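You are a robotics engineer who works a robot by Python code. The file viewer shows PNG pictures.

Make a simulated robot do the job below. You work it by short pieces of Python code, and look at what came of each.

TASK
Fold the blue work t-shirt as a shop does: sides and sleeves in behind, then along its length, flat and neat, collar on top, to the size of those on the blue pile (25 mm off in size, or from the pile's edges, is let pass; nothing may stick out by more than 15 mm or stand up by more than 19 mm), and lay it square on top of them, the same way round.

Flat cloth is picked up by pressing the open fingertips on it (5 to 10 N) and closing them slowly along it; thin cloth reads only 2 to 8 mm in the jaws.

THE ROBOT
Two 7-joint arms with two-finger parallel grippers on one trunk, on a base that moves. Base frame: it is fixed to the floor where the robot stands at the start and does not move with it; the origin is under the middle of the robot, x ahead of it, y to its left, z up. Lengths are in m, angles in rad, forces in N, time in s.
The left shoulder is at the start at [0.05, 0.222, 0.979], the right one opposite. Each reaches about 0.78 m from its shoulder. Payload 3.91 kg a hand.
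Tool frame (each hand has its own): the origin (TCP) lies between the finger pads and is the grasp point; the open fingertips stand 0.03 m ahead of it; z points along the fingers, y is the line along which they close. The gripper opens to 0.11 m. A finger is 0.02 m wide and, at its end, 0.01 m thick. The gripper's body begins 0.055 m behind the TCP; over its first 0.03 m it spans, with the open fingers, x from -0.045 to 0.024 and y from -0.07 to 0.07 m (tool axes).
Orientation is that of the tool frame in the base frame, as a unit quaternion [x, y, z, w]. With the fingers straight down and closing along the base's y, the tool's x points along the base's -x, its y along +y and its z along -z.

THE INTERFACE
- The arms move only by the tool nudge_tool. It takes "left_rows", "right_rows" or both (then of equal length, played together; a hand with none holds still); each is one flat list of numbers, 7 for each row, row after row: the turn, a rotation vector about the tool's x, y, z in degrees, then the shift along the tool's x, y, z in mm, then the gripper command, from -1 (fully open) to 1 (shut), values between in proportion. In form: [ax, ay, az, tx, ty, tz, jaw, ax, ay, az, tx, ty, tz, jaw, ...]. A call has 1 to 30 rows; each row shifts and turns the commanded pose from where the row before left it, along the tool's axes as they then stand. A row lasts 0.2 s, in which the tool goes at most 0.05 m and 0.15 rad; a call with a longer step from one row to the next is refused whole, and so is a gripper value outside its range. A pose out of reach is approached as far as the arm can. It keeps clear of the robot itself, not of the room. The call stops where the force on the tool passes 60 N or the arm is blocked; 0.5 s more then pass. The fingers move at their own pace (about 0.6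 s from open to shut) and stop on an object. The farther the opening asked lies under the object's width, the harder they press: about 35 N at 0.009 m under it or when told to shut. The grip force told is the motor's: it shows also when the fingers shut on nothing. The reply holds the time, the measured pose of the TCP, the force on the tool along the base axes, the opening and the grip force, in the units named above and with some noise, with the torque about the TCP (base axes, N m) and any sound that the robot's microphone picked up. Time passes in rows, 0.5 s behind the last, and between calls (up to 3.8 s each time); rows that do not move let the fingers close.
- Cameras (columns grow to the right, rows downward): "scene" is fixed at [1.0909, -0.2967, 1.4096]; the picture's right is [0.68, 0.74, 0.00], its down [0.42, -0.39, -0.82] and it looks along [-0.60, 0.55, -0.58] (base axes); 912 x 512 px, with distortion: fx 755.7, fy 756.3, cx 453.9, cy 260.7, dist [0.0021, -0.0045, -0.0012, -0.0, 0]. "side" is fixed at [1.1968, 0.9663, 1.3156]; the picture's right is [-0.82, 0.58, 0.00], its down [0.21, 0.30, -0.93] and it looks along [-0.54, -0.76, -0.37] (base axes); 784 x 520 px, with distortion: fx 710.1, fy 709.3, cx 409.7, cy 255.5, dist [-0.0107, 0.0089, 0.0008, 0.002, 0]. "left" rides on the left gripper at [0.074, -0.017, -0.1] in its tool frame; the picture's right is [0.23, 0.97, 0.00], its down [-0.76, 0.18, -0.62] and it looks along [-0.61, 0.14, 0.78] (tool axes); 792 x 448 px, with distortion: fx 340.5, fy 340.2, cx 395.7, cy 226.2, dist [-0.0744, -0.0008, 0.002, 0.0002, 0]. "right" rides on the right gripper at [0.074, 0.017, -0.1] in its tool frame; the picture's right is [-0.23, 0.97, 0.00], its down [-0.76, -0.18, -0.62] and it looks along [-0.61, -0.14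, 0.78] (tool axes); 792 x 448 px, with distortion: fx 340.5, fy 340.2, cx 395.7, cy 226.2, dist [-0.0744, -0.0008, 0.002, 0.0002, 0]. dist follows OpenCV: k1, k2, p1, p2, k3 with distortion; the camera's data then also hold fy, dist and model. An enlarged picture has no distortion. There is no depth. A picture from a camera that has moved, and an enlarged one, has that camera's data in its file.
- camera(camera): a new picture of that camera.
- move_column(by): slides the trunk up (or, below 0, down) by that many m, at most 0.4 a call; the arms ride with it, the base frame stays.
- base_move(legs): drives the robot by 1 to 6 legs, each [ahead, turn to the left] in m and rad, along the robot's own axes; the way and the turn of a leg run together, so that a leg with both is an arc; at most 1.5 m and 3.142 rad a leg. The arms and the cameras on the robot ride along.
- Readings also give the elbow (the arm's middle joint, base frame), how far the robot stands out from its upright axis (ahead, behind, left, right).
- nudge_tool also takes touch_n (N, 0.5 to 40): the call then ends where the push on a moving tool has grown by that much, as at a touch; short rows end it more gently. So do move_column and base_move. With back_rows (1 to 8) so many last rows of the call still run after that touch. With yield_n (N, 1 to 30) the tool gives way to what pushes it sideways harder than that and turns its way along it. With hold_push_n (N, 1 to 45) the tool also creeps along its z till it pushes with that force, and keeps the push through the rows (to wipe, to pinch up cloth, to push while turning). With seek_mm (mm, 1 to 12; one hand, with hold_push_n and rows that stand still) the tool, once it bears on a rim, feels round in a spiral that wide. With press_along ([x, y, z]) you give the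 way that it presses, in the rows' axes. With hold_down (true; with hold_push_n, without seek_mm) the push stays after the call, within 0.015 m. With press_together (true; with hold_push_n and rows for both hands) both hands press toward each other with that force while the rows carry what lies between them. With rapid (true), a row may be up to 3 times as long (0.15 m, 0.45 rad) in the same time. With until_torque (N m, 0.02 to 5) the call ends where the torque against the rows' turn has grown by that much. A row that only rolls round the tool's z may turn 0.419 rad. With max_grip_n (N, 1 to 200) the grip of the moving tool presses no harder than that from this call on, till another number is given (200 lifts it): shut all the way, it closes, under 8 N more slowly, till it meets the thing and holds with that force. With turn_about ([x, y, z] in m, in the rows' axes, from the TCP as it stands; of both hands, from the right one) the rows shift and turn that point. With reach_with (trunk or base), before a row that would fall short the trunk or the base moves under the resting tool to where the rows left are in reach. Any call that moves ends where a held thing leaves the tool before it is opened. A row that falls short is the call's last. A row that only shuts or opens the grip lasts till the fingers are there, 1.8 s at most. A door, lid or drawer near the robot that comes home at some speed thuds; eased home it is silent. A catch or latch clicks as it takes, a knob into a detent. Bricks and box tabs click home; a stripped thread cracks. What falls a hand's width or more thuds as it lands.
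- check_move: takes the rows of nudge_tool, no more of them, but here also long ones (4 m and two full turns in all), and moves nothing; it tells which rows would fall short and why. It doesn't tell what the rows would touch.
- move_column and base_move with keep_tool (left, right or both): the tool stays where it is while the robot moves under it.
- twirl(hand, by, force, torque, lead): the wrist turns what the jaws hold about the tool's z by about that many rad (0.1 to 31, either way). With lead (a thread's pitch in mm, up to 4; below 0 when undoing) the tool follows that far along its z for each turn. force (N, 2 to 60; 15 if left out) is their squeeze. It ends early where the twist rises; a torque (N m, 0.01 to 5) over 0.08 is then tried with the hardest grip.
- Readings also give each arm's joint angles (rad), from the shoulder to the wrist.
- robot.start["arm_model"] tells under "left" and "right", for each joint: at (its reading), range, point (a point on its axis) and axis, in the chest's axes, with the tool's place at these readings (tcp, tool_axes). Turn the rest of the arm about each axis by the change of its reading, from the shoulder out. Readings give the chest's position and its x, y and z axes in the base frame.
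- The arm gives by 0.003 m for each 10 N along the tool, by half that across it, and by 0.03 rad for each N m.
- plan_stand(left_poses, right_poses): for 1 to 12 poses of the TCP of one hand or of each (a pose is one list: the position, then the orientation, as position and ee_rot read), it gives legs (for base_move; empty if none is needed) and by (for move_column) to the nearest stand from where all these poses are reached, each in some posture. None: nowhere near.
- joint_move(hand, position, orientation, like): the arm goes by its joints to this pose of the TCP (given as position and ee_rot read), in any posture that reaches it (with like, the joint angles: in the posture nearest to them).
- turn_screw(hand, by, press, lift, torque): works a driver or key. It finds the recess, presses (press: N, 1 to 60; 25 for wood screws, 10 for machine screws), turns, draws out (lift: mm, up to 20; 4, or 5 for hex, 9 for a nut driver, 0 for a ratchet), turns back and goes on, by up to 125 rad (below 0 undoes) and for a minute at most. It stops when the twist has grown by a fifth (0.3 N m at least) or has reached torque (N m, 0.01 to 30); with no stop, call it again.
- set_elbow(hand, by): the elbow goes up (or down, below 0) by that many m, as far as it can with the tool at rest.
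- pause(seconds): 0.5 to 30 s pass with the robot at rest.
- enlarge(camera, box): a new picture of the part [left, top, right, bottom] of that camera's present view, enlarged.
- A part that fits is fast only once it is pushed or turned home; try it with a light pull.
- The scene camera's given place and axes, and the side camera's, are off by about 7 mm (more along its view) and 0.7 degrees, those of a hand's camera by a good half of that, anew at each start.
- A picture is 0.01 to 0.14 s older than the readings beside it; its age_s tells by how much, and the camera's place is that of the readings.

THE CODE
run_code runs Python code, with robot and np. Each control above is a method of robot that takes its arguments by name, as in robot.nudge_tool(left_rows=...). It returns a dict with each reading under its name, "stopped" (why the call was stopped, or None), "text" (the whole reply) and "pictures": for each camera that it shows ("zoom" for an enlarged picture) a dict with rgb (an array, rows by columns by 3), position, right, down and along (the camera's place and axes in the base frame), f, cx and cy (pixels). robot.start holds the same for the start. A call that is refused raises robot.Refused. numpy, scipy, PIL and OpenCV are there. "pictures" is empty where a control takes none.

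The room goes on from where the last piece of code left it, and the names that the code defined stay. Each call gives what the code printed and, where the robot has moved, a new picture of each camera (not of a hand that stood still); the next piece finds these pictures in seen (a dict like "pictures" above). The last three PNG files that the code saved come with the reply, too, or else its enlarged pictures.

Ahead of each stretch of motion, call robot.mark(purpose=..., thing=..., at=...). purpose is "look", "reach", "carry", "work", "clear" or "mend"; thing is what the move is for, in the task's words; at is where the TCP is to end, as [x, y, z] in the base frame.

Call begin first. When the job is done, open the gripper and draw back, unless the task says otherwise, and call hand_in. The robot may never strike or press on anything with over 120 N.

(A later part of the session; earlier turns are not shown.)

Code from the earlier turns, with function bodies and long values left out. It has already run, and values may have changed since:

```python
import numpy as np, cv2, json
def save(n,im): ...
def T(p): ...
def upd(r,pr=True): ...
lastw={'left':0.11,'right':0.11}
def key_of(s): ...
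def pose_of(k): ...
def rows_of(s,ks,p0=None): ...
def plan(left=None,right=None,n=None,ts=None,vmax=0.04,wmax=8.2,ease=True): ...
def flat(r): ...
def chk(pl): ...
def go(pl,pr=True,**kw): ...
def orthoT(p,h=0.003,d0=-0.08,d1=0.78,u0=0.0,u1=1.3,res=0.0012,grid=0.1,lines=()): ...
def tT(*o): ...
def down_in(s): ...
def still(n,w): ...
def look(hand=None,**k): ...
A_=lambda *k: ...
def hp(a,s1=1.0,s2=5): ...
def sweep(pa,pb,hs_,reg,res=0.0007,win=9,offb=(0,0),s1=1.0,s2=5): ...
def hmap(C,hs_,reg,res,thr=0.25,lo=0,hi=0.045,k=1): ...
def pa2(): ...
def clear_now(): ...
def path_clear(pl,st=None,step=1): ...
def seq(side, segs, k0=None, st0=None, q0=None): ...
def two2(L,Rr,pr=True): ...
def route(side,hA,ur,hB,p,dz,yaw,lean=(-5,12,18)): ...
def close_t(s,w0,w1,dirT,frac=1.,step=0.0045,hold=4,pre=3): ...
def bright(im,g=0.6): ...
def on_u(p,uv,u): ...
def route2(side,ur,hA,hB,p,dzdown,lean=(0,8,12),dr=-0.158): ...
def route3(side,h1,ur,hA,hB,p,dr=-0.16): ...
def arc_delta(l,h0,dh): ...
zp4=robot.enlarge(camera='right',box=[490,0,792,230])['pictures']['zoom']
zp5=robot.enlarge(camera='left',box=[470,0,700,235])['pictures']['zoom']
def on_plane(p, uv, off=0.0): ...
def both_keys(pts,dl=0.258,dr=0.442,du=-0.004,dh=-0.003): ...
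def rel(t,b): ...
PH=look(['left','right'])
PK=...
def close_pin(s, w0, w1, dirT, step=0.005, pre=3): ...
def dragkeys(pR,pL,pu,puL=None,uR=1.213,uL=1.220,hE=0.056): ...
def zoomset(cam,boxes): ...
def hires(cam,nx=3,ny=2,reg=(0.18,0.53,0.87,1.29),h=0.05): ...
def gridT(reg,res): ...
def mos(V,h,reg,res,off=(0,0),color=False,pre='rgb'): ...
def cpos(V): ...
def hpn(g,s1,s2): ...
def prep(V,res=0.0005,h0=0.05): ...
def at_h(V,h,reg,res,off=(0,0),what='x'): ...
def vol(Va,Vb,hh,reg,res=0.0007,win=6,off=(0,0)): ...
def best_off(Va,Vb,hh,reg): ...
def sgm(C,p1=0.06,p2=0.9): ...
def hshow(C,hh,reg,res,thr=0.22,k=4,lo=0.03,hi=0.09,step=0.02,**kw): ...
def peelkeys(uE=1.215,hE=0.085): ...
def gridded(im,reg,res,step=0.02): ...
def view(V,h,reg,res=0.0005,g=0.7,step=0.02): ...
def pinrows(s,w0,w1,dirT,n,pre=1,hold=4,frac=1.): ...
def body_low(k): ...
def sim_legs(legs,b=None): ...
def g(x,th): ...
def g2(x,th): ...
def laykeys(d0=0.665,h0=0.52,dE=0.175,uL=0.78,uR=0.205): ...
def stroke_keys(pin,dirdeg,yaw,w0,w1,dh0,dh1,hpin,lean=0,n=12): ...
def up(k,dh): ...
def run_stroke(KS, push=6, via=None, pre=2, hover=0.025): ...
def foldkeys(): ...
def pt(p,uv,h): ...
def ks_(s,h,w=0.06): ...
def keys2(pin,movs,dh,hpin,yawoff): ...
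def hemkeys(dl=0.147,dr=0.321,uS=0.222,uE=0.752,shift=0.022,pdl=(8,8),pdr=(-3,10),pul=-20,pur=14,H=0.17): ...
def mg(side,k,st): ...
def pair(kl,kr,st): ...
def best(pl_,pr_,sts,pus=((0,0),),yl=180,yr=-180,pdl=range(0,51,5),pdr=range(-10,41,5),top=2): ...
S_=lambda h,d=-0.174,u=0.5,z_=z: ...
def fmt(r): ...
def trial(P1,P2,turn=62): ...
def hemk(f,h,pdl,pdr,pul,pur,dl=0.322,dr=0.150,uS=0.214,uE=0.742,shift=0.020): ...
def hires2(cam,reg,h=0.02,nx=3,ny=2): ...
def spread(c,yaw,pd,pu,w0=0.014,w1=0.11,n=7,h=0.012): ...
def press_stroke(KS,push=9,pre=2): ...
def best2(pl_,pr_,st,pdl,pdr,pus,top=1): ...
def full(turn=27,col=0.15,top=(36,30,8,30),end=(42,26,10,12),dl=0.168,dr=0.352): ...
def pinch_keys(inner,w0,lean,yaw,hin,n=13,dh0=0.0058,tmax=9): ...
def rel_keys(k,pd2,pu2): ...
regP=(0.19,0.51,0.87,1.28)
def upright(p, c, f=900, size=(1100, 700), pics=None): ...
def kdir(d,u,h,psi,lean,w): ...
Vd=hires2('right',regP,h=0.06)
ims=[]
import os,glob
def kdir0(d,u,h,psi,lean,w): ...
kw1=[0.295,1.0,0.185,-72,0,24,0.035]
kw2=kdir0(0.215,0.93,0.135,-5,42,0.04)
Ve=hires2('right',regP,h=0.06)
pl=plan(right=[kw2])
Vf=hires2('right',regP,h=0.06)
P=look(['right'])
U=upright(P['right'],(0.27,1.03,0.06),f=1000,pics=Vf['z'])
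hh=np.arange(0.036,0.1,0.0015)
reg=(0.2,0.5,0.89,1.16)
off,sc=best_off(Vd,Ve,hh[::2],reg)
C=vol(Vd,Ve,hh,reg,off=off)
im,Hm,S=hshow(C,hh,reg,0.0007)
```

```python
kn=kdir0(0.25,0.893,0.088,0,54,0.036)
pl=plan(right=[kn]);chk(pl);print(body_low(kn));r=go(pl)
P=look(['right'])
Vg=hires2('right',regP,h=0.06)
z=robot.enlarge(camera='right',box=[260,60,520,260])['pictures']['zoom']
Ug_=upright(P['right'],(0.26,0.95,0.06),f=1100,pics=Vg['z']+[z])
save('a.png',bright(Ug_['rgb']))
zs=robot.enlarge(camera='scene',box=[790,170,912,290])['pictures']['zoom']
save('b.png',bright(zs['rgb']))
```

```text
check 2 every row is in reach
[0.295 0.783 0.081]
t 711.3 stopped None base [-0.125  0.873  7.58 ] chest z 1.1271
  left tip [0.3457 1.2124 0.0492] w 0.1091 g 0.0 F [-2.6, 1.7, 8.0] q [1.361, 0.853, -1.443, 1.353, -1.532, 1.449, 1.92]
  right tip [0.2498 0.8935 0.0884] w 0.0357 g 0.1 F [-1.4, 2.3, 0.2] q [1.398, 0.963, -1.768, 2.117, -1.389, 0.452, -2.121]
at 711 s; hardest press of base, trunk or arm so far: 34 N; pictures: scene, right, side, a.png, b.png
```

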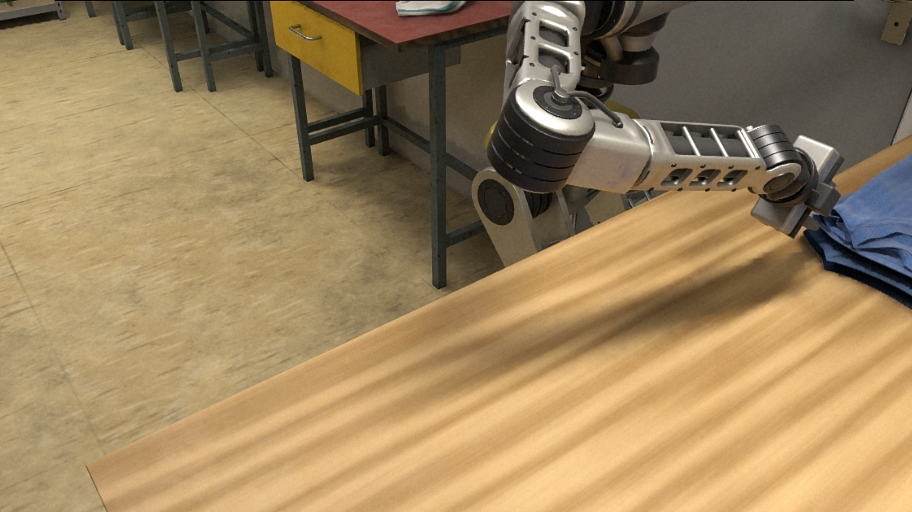

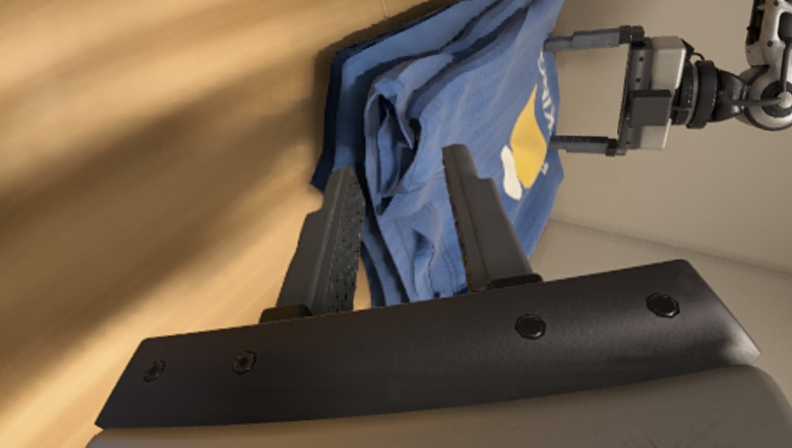

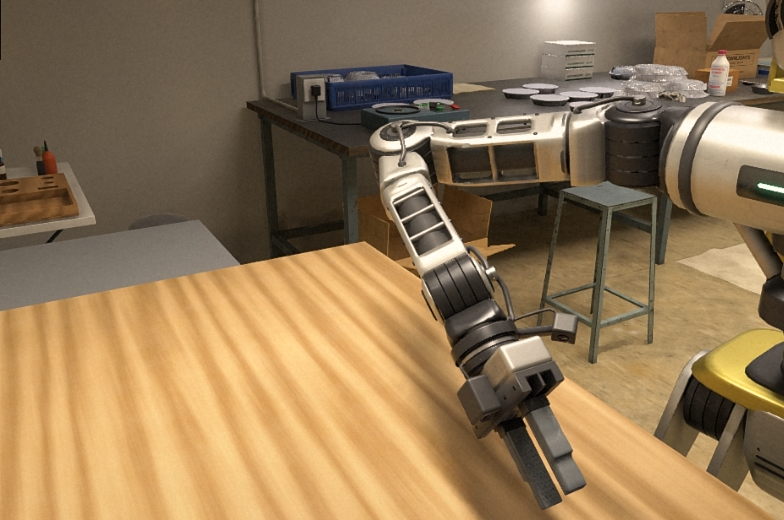

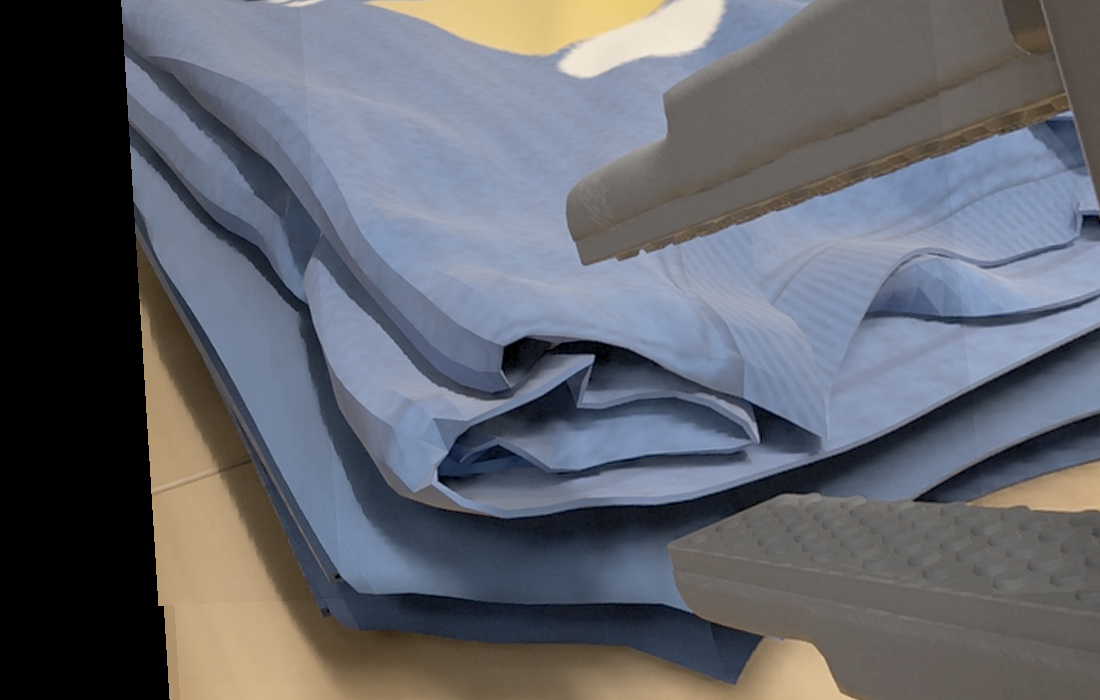

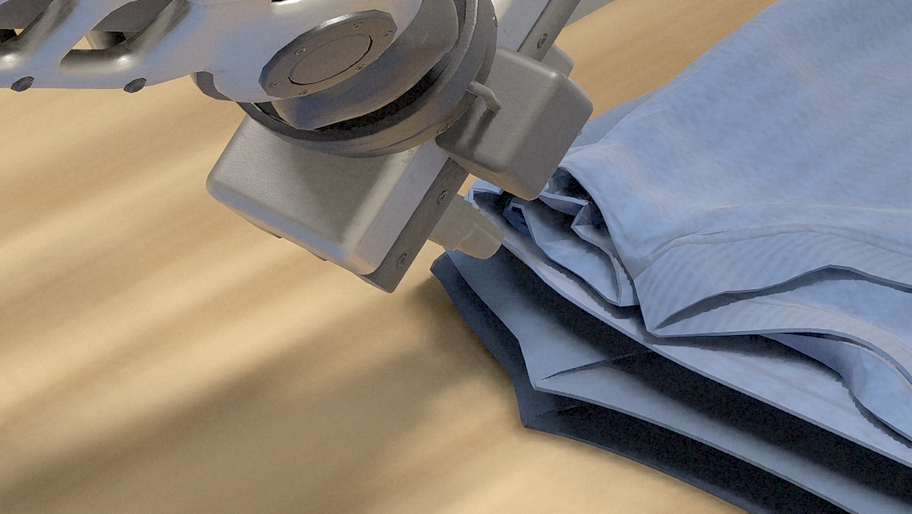

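```python
prs={'band end':((745,398),(636,279)),'tip':((825,447),(650,333)),'kink top':((593,356),(588,204)),'kink low':((578,405),(573,227)),'flap end':((758,440),(638,303)),'pile tip':((740,685),(527,428)),'ply2':((555,472),(543,253))}
for k,(a_,b_) in prs.items(): print(k,tT((Ug_,a_),(zs,b_)))
for uv in [(505,348),(560,336),(620,347),(680,375)]:
    print(uv,[tuple(pt(Ug_,uv,h)) for h in (0.064,0.07)])
print([pt(Ug_,(438,480),h) for h in (0.05,0.055)],[pt(Ug_,(505,515),h) for h in (0.045,0.05)])
```

```text
band end (array([0.2814, 0.9175, 0.0606]), [0.0011, 0.0011])
tip (array([0.294 , 0.9088, 0.0507]), [0.0009, 0.0009])
kink top (array([0.2561, 0.9281, 0.0716]), [0.0014, 0.0014])
kink low (array([0.2538, 0.929 , 0.0615]), [0.0013, 0.0013])
flap end (array([0.2842, 0.9162, 0.0526]), [0.0003, 0.0003])
pile tip (array([0.2729, 0.8996, 0.0067]), [0.0014, 0.0014])
ply2 (array([0.2483, 0.9275, 0.0495]), [0.0014, 0.0014])
(505, 348) [(np.float64(0.2502), np.float64(0.9496), np.float64(0.064)), (np.float64(0.2463), np.float64(0.9418), np.float64(0.07))]
(560, 336) [(np.float64(0.2611), np.float64(0.9481), np.float64(0.064)), (np.float64(0.2566), np.float64(0.9403), np.float64(0.07))]
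(620, 347) [(np.float64(0.2689), np.float64(0.9394), np.float64(0.064)), (np.float64(0.264), np.float64(0.9322), np.float64(0.07))]
(680, 375) [(np.float64(0.2735), np.float64(0.9267), np.float64(0.064)), (np.float64(0.2683), np.float64(0.9201), np.float64(0.07))]
[array([0.23  , 0.9372, 0.05  ]), array([0.2279, 0.9319, 0.055 ])] [array([0.2386, 0.9282, 0.045 ]), array([0.2362, 0.9235, 0.05  ])]
at 711 s; hardest press of base, trunk or arm so far: 34 N; pictures: none, as the robot has not moved
```

```python
ks=[[0.279-0.025*f,0.988-0.004*f,0.052,0,0,0,0.06] for f in np.linspace(0,1,8)]
robot.mark(purpose='work',thing='near shoulder of the blue work t-shirt',at=[float(x) for x in pose_of(ks[-1])[0]])
pl=plan(right=[[0.265,0.95,0.108,0,0,25,0.05],up(ks[0],0.03),ks[0]],ts=[0,0.42,0.78,1]);chk(pl);o=path_clear(pl);print(o[:6],o[-1])
r=go(pl)
rows=still(2,0.06)+flat(rows_of('right',ks[1:],pose_of(ks[0])))+still(1,0.06)
r=robot.nudge_tool(right_rows=rows,hold_push_n=5,press_along=down_in('right'));upd(r)
P=look(['right'])
zs=robot.enlarge(camera='scene',box=[790,170,912,290])['pictures']['zoom']
save('b.png',bright(zs['rgb']))
Vh=hires2('right',regP,h=0.06)
U=upright(P['right'],(0.33,0.99,0.06),f=500,pics=Vh['z'])
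save('a.png',bright(U['rgb']))
```

```text
check 15 every row is in reach
('margins', 0.72, 0.44, 'D', np.float64(0.478), np.float64(0.465)) (0.122, 'body-body')
t 715.3 stopped None base [-0.125  0.873  7.58 ] chest z 1.1271
  left tip [0.3457 1.2123 0.0492] w 0.1091 g 0.1 F [-2.2, 1.6, 8.0] q [1.361, 0.853, -1.443, 1.353, -1.532, 1.449, 1.92]
  right tip [0.2789 0.987  0.0518] w 0.0598 g 0.0 F [-0.9, 2.0, 2.2] q [1.689, 0.005, -1.899, 1.431, -1.403, 1.269, -1.632]
t 717.6 stopped None base [-0.125  0.873  7.58 ] chest z 1.1271
  left tip [0.3457 1.2123 0.0492] w 0.1091 g 0.0 F [-2.5, 1.6, 8.3] q [1.361, 0.853, -1.443, 1.353, -1.532, 1.449, 1.92]
  right tip [0.2563 0.9832 0.0486] w 0.0598 g 0.1 F [3.6, 2.5, 3.9] q [1.7, 0.021, -1.908, 1.536, -1.431, 1.244, -1.539]
at 718 s; hardest press of base, trunk or arm so far: 34 N; pictures: scene, right, side, b.png, a.png
```

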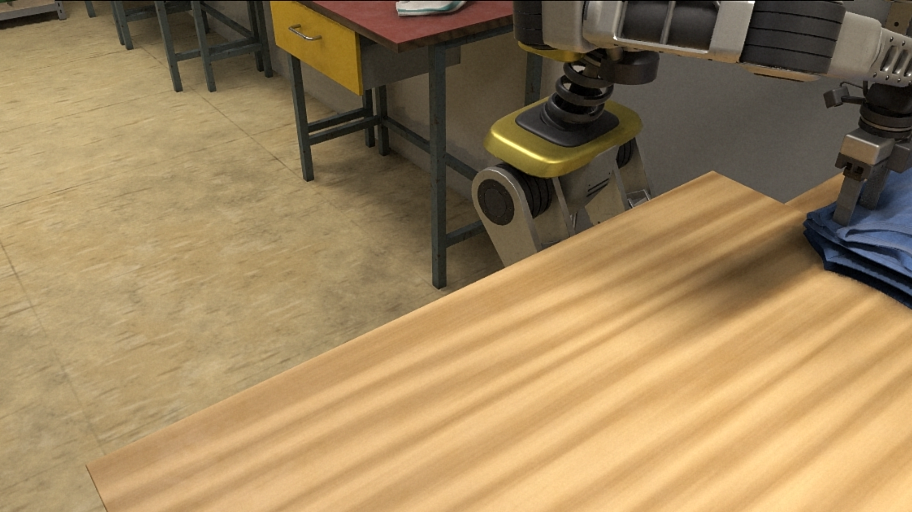

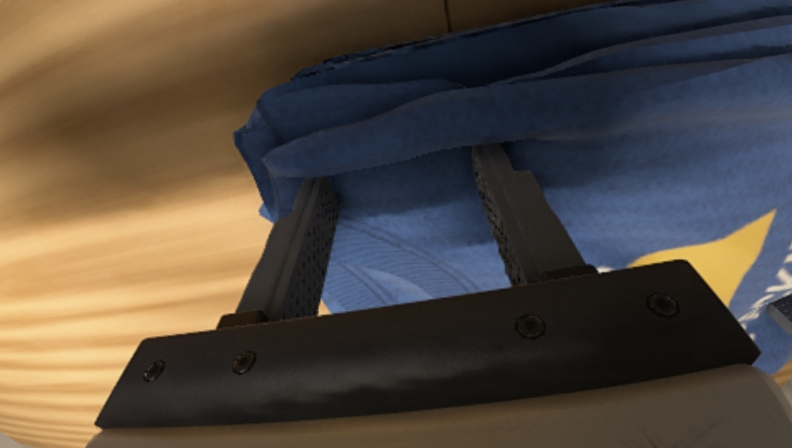

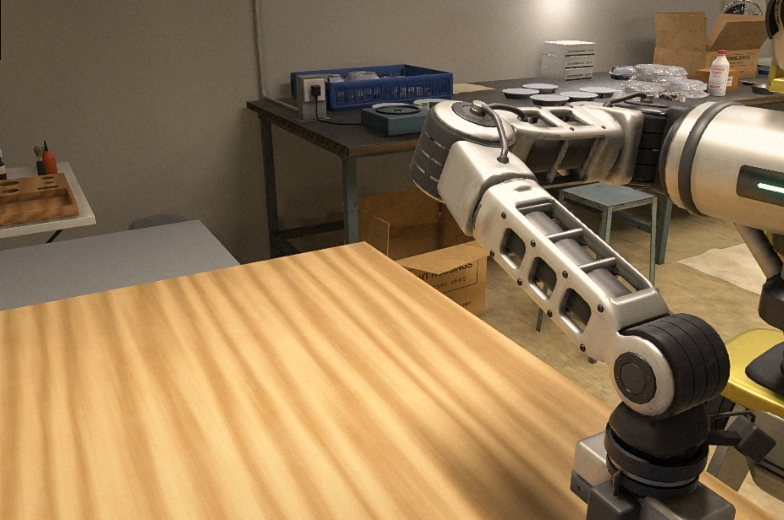

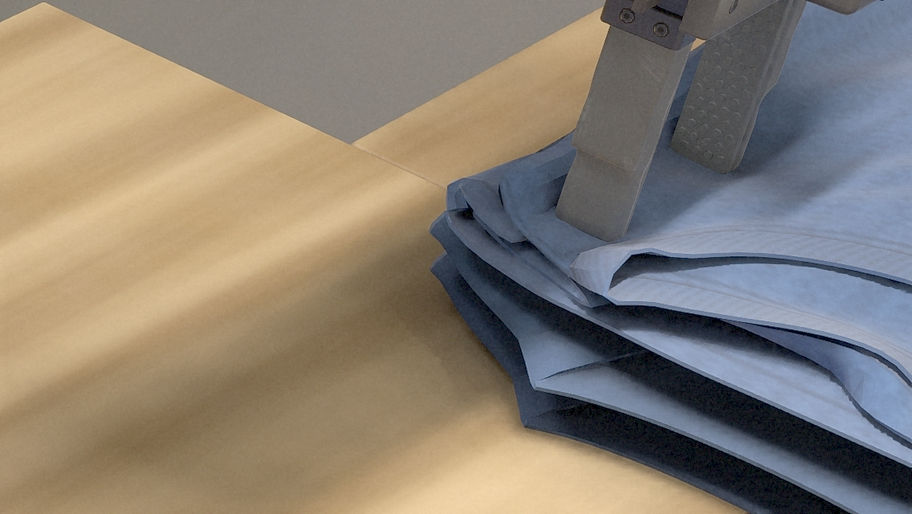

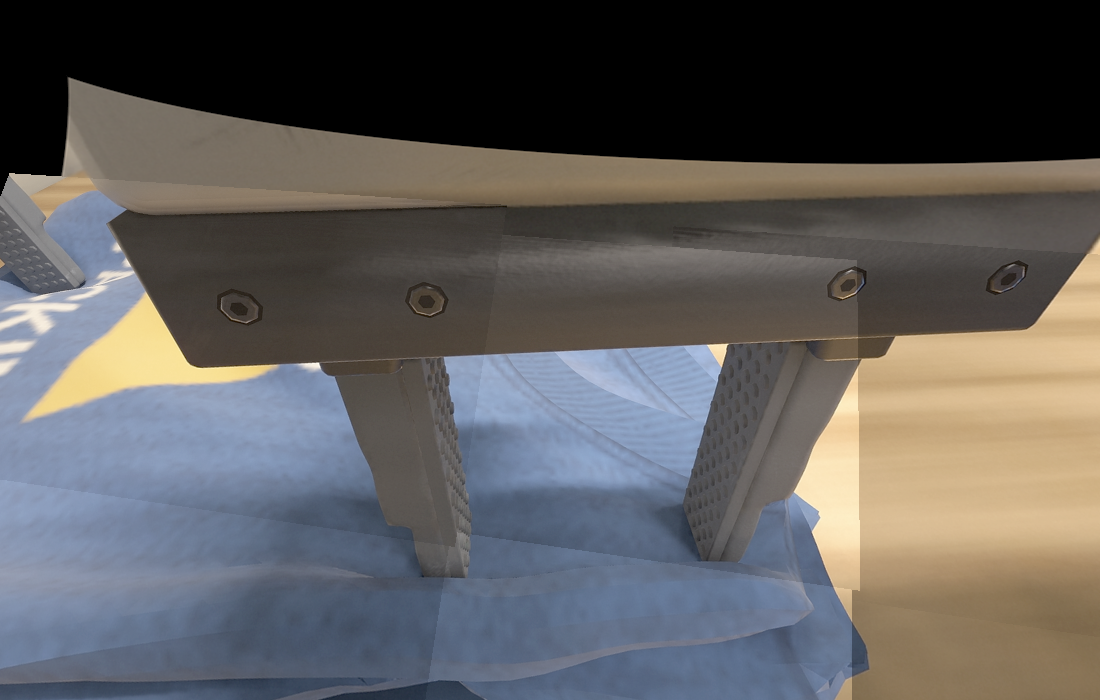

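```python
for nm,uv in [('tip',(612,304)),('corner',(500,185)),('hem corner top',(448,187)),('hem corner low',(446,212)),('pile corner',(431,232))]:
    print(nm,[tuple(float(x) for x in pt(zs,uv,h)) for h in (0.04,0.05,0.06,0.07)])
reg=(0.19,0.33,0.88,1.2)
save('a.png',np.vstack([gridded(bright(mos(Vh,h,reg,0.0004).astype(np.uint8)),reg,0.0004) for h in (0.045,0.06)]))
print(T(np.array(P['right']['position'])))
```

```text
tip [(0.2717, 0.9305, 0.04), (0.278, 0.9141, 0.05), (0.2843, 0.8976, 0.06), (0.2906, 0.8812, 0.07)]
corner [(0.2104, 0.968, 0.04), (0.2178, 0.9509, 0.05), (0.2251, 0.9338, 0.06), (0.2325, 0.9166, 0.07)]
hem corner top [(0.2006, 0.953, 0.04), (0.2082, 0.9361, 0.05), (0.2157, 0.9193, 0.06), (0.2232, 0.9024, 0.07)]
hem corner low [(0.2091, 0.9382, 0.04), (0.2165, 0.9216, 0.05), (0.2239, 0.9051, 0.06), (0.2313, 0.8885, 0.07)]
pile corner [(0.2131, 0.9232, 0.04), (0.2204, 0.9069, 0.05), (0.2277, 0.8905, 0.06), (0.2351, 0.8742, 0.07)]
[0.1809788  1.00096177 0.1782    ]
at 718 s; hardest press of base, trunk or arm so far: 34 N; pictures: a.png
```

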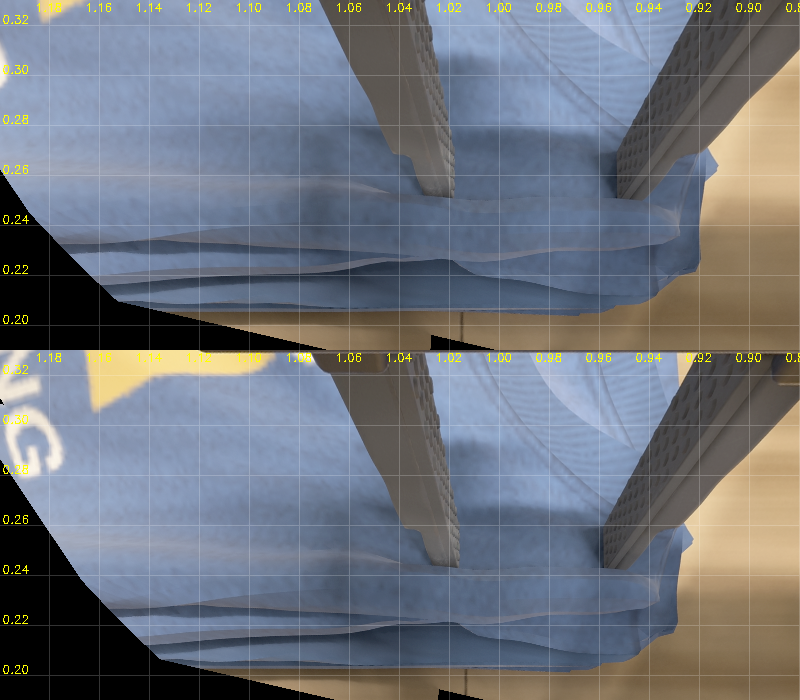

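```python
def runout(d,upin,sgn,yaw,pd,h=0.05,w0=0.014,w1=0.11,n=9,dd=0.0):
    return [[d+dd*(w-w0)/(w1-w0)/2,upin+sgn*(w+0.01)/2,h,yaw,pd,0,w] for w in np.linspace(w0,w1,n+1)]
ks=runout(0.229,1.045,-1,0,0)
k0=key_of('right')
robot.mark(purpose='work',thing='near side fold of the blue work t-shirt',at=[float(x) for x in pose_of(ks[-1])[0]])
pl=plan(right=[up(k0,0.03),up(ks[0],0.036),ks[0]],n=10,ts=[0,0.3,0.66,1]);o=path_clear(pl);print(o[:6],o[-1])
assert o[-1][0]>0.02
r=go(pl)
rows=still(2,ks[0][6])+flat(rows_of('right',ks[1:],pose_of(ks[0])))+still(1,ks[-1][6])
r=robot.nudge_tool(right_rows=rows,hold_push_n=9,press_along=down_in('right'));lastw['right']=0.11;upd(r)
P=look(['right'])
zs=robot.enlarge(camera='scene',box=[790,170,912,290])['pictures']['zoom']
save('b.png',bright(zs['rgb']))
Vh=hires2('right',regP,h=0.06)
save('a.png',np.vstack([gridded(bright(mos(Vh,h,reg,0.0004).astype(np.uint8)),reg,0.0004) for h in (0.05,)]))
```

```text
('margins', 0.72, 0.31, 'D', np.float64(0.478), np.float64(0.467)) (0.091, 'body-body')
t 721.0 stopped None base [-0.125  0.873  7.58 ] chest z 1.1271
  left tip [0.3457 1.2124 0.0492] w 0.1091 g 0.2 F [-2.0, 1.6, 7.8] q [1.361, 0.853, -1.443, 1.353, -1.532, 1.449, 1.92]
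  right tip [0.2262 1.033  0.0492] w 0.0124 g 0.3 F [-1.4, 1.0, 2.0] q [1.674, -0.143, -1.874, 1.419, -1.407, 1.276, -1.494]
t 723.6 stopped None base [-0.125  0.873  7.58 ] chest z 1.1272
  left tip [0.3455 1.2122 0.0493] w 0.1091 g 0.0 F [-2.0, 1.4, 7.3] q [1.361, 0.852, -1.442, 1.353, -1.532, 1.449, 1.92]
  right tip [0.2256 0.9888 0.0441] w 0.11 g 0.4 F [-1.7, 5.3, 7.6] q [1.691, 0.009, -1.901, 1.614, -1.454, 1.227, -1.454]
at 724 s; hardest press of base, trunk or arm so far: 34 N; pictures: scene, right, side, b.png, a.png
```

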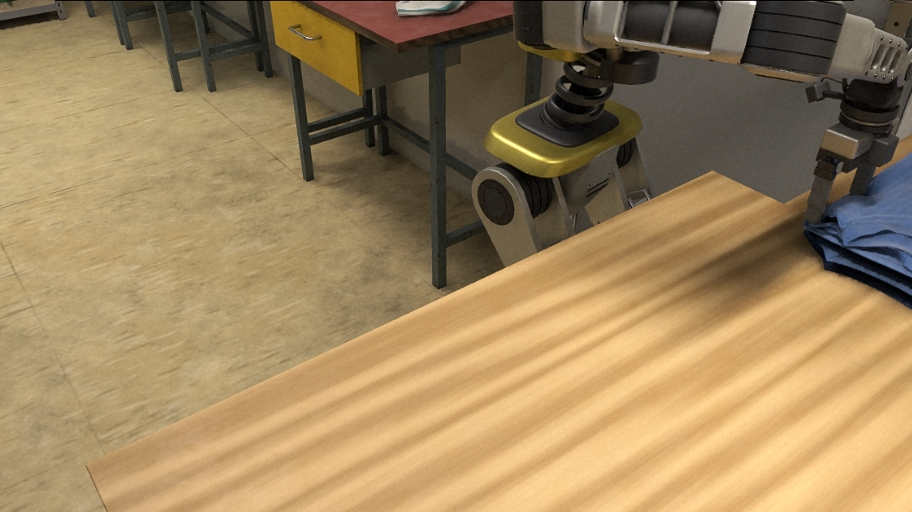

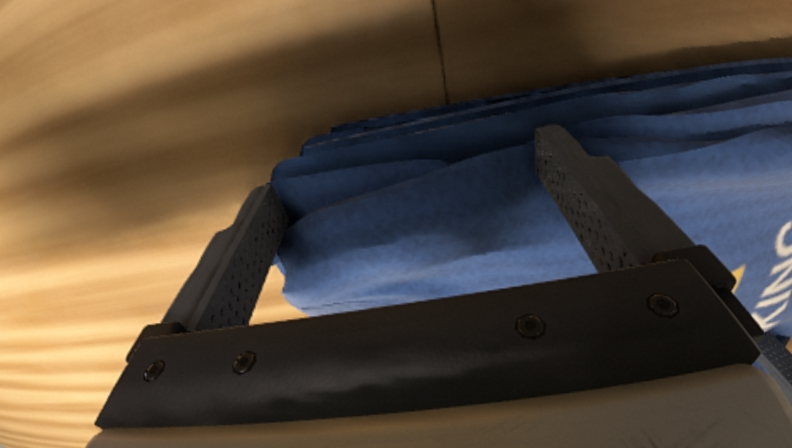

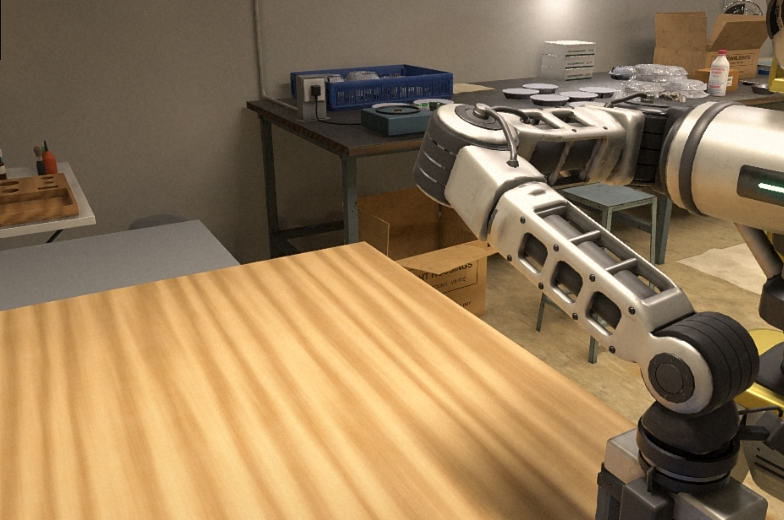

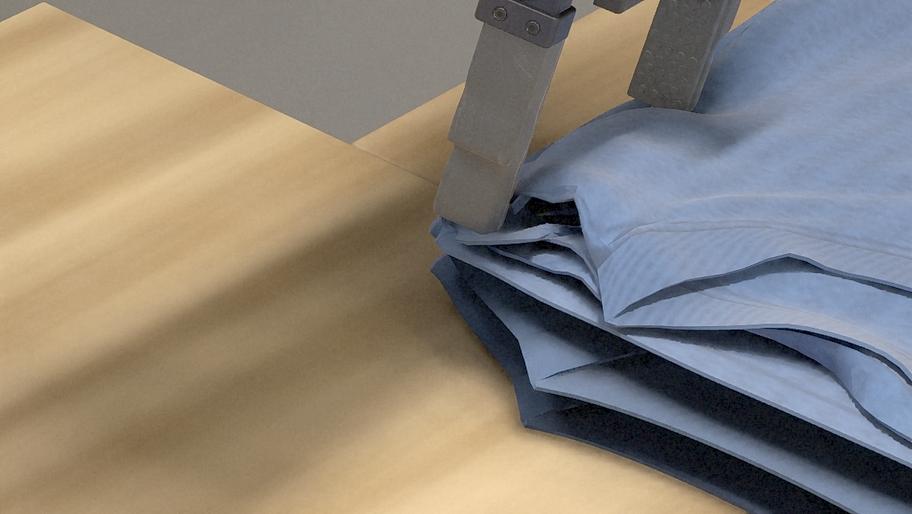

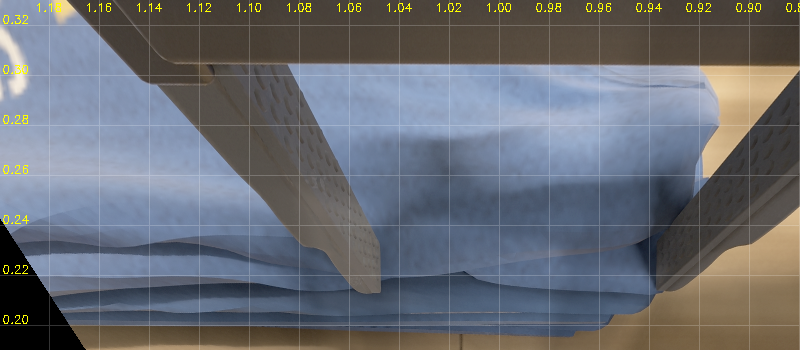

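```python
k0=key_of('right')
ks=runout(0.243,1.055,-1,0,0)
robot.mark(purpose='reach',thing='near side fold of the blue work t-shirt',at=[float(x) for x in pose_of(up(ks[0],0.045))[0]])
pl=plan(right=[up(k0,0.04),up(ks[0],0.045)],n=8,ts=[0,0.45,1]);o=path_clear(pl);print(o[:6],o[-1])
r=go(pl)
P=look(['right'])
zs=robot.enlarge(camera='scene',box=[790,170,912,290])['pictures']['zoom']
save('b.png',bright(zs['rgb']))
Vh=hires2('right',regP,h=0.06)
U=upright(P['right'],(0.24,1.04,0.06),f=560,pics=Vh['z'])
save('a.png',bright(U['rgb']))
```

```text
('margins', 0.72, 0.28, 'D', np.float64(0.478), np.float64(0.48)) (0.083, 'body-body')
t 725.7 stopped None base [-0.125  0.873  7.58 ] chest z 1.1271
  left tip [0.3458 1.2123 0.0493] w 0.1091 g 0.0 F [-2.2, 2.3, 7.7] q [1.361, 0.853, -1.443, 1.353, -1.532, 1.449, 1.92]
  right tip [0.2436 1.039  0.0896] w 0.0136 g 0.0 F [-0.6, -0.3, -1.0] q [1.728, -0.157, -1.81, 1.333, -1.347, 1.37, -1.555]
at 726 s; hardest press of base, trunk or arm so far: 34 N; pictures: scene, right, side, b.png, a.png
```

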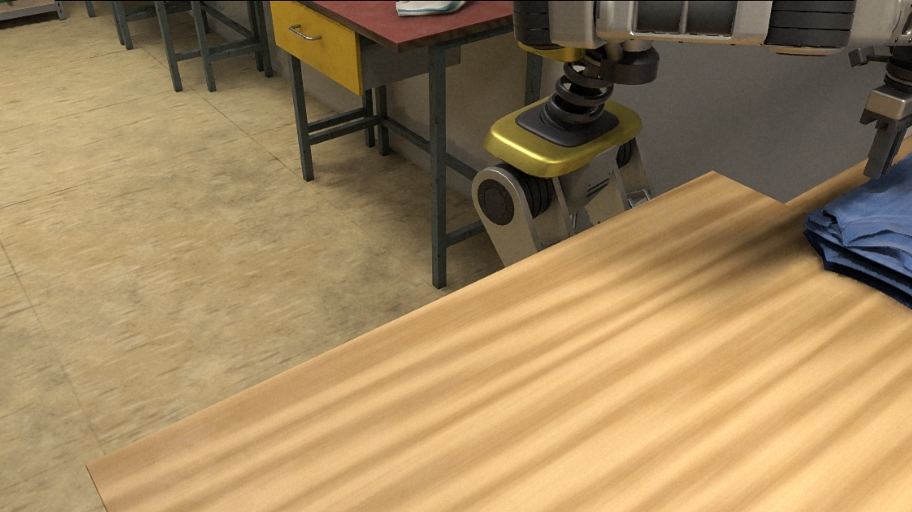

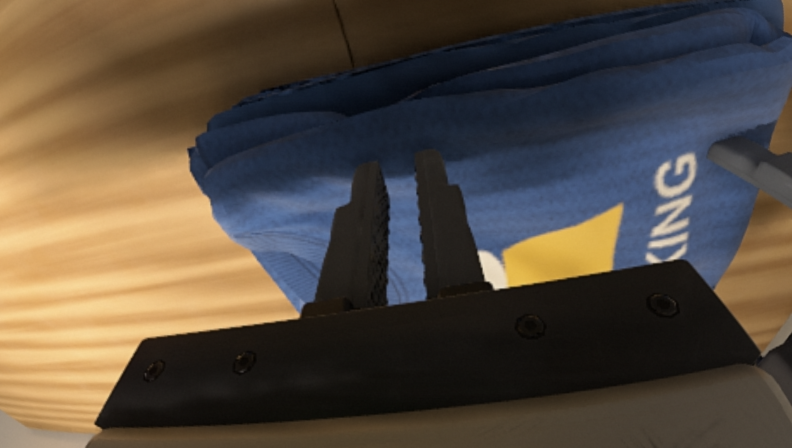

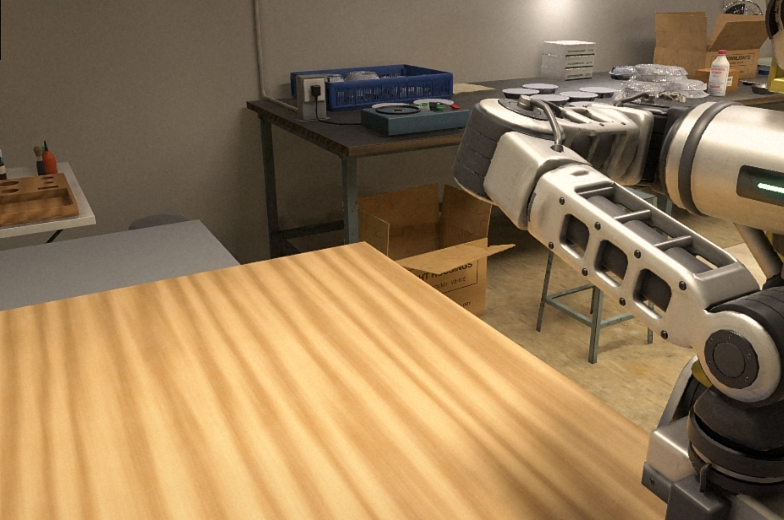

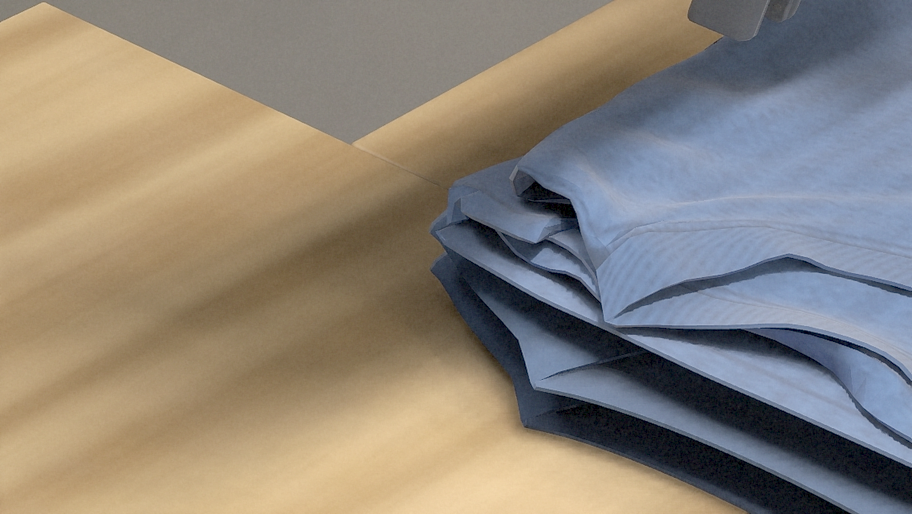

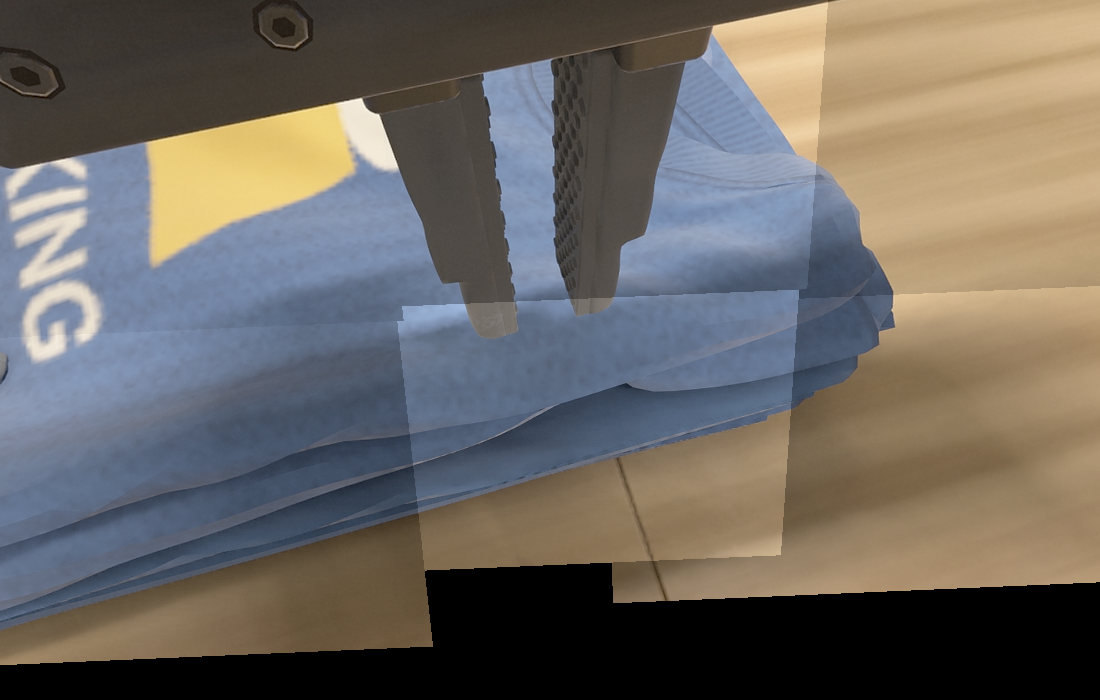

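```python
ks=runout(0.241,1.048,-1,0,0,dd=0.008)
robot.mark(purpose='work',thing='near side fold of the blue work t-shirt',at=[float(x) for x in pose_of(ks[-1])[0]])
r=press_stroke({'right':ks},push=10)
zs=robot.enlarge(camera='scene',box=[790,170,912,290])['pictures']['zoom']
save('b.png',bright(zs['rgb']))
```

```text
t 730.0 stopped None base [-0.125  0.873  7.58 ] chest z 1.1271
  left tip [0.3455 1.2122 0.0493] w 0.1091 g 0.0 F [-2.0, 0.7, 7.3] q [1.361, 0.852, -1.442, 1.353, -1.532, 1.449, 1.92]
  right tip [0.2447 0.9923 0.0469] w 0.1097 g 0.0 F [-1.2, 7.3, 8.7] q [1.679, 0.003, -1.888, 1.545, -1.452, 1.248, -1.508]
at 730 s; hardest press of base, trunk or arm so far: 34 N; pictures: scene, right, side, b.png
```

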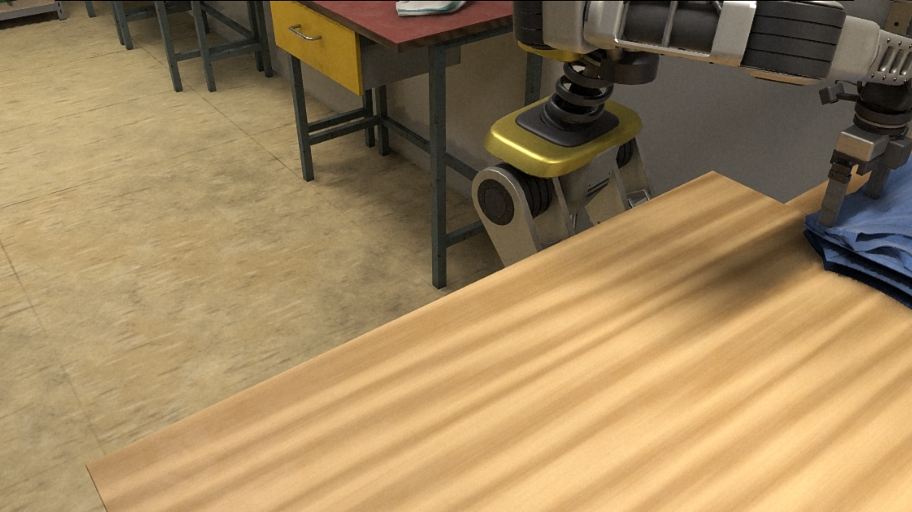

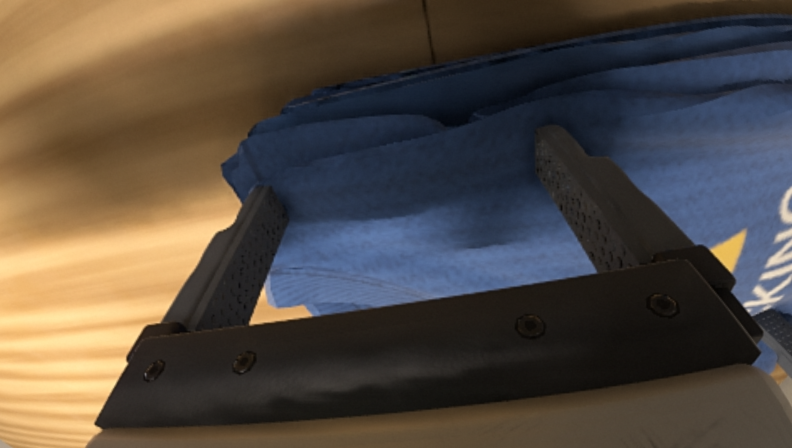

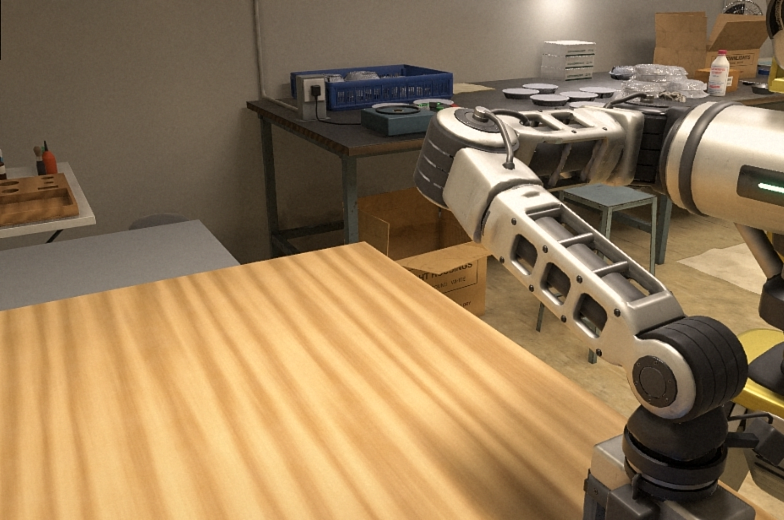

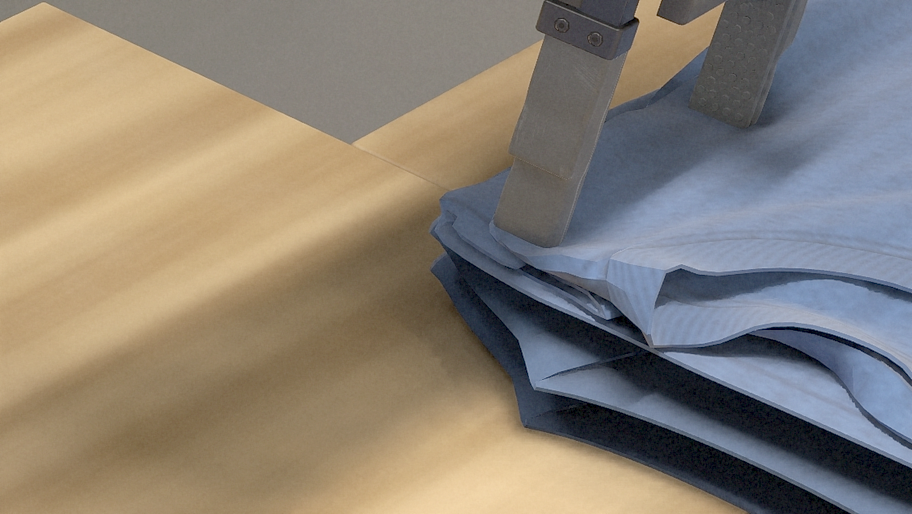

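```python
kl=key_of('left');print(kl)
for pd in (10,14):
    kh=[0.462,1.04,0.125,180,pd,0,0.014]
    ks=runout(0.475,1.047,-1,180,pd)
    pl=plan(left=[up(kl,0.06),kh,ks[0],ks[-1]],n=28,ts=[0,0.15,0.65,0.8,1]);chk(pl);o=path_clear(pl);print(o[:6],o[-1])
```

```text
[  0.34546284   1.21220424   0.04926955 270.00737801   0.07849465 -10.15016072   0.11      ]
check 28 every row is in reach
('margins', 0.45, 0.46, 'D', np.float64(0.557), np.float64(0.444)) (0.001, 'fore-wrist')
check 28 every row is in reach
('margins', 0.51, 0.46, 'D', np.float64(0.542), np.float64(0.444)) (0.004, 'fore-wrist')
at 730 s; hardest press of base, trunk or arm so far: 34 N; pictures: scene, side
```

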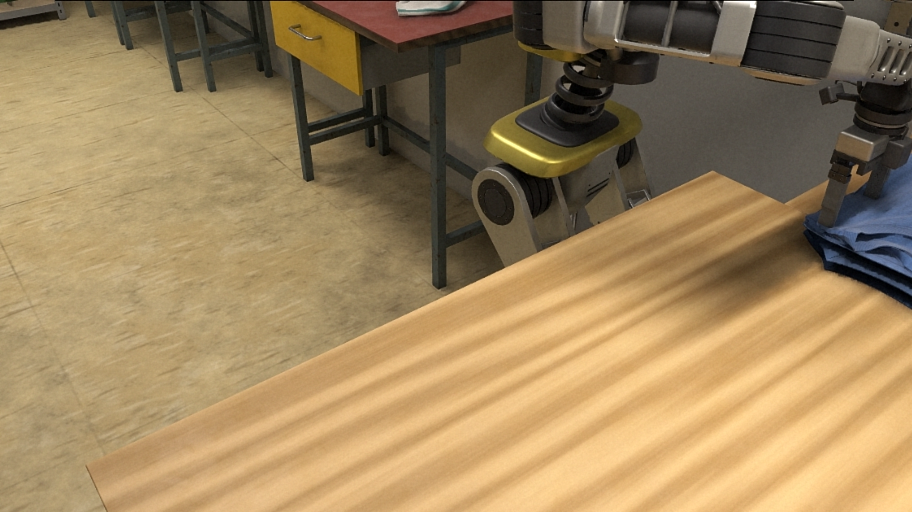

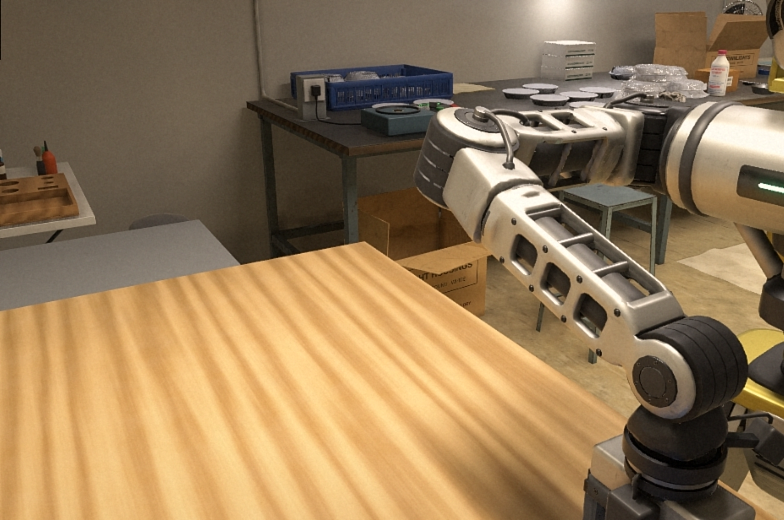

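```python
kr=key_of('right');kl=key_of('left')
kh=[0.462,1.05,0.135,180,10,0,0.014]
kpark=[0.30,0.87,0.15,-10,5,45,0.11]
pl=plan(left=[up(kl,0.05),kh],right=[up(kr,0.05),kpark],ts=[0,0.25,1]);chk(pl);o=path_clear(pl);print(o[:6],o[-1])
ks=runout(0.475,1.047,-1,180,10)
p2=plan(left=[up(kl,0.05),kh,ks[0],ks[-1]],right=[up(kr,0.05),kpark,kpark,kpark],n=28,ts=[0,0.15,0.65,0.8,1]);o=path_clear(p2);print(o[:6],o[-1])
```

```text
check 23 every row is in reach
('margins', 0.64, 0.45, 'D', np.float64(0.532), np.float64(0.443)) (0.125, 'body-body')
('margins', 0.45, 0.45, 'D', np.float64(0.557), np.float64(0.443)) (0.12, 'body-fing')
at 730 s; hardest press of base, trunk or arm so far: 34 N; pictures: scene, side
```

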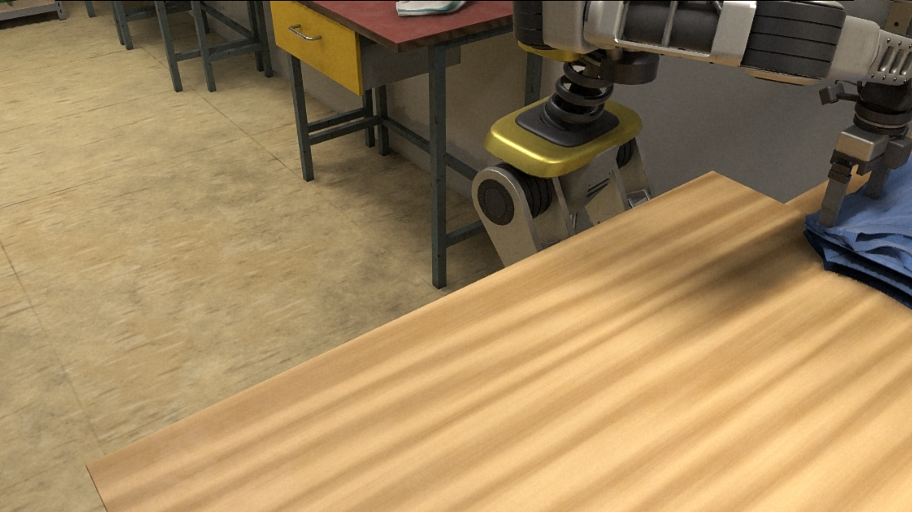

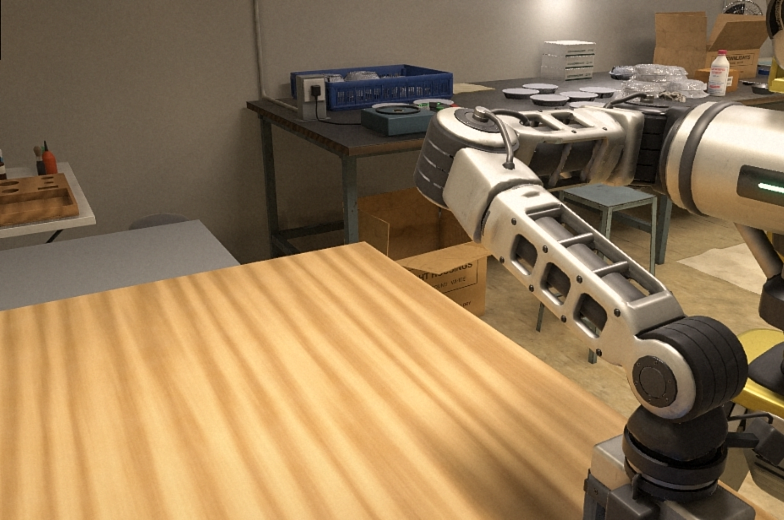

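```python
robot.mark(purpose='reach',thing='far side fold of the blue work t-shirt',at=[float(x) for x in pose_of(kh)[0]])
r=go(pl)
P=look(['left','right'])
VL_a=hires2('left',regP,h=0.06);VR_a=hires2('right',regP,h=0.06)
U=upright(P['left'],(0.45,1.07,0.06),f=600,pics=VL_a['z']);save('a.png',bright(U['rgb']))
U2=upright(P['right'],(0.35,1.03,0.06),f=900,pics=VR_a['z']);save('b.png',bright(U2['rgb']))
zs=robot.enlarge(camera='scene',box=[790,170,912,290])['pictures']['zoom']
save('c.png',bright(zs['rgb']))
```

```text
t 735.7 stopped None base [-0.125  0.873  7.58 ] chest z 1.1279
  left tip [0.4615 1.0502 0.131 ] w 0.0139 g 0.1 F [-0.9, 1.3, 1.1] q [1.571, 0.269, -1.487, 1.002, -1.714, 1.496, 0.597]
  right tip [0.2996 0.8675 0.1457] w 0.1097 g 0.0 F [-1.5, 1.3, 1.4] q [1.562, 0.969, -1.649, 2.059, -1.374, 0.744, -1.852]
at 736 s; hardest press of base, trunk or arm so far: 34 N; pictures: scene, right, left, side, a.png, b.png, c.png
```

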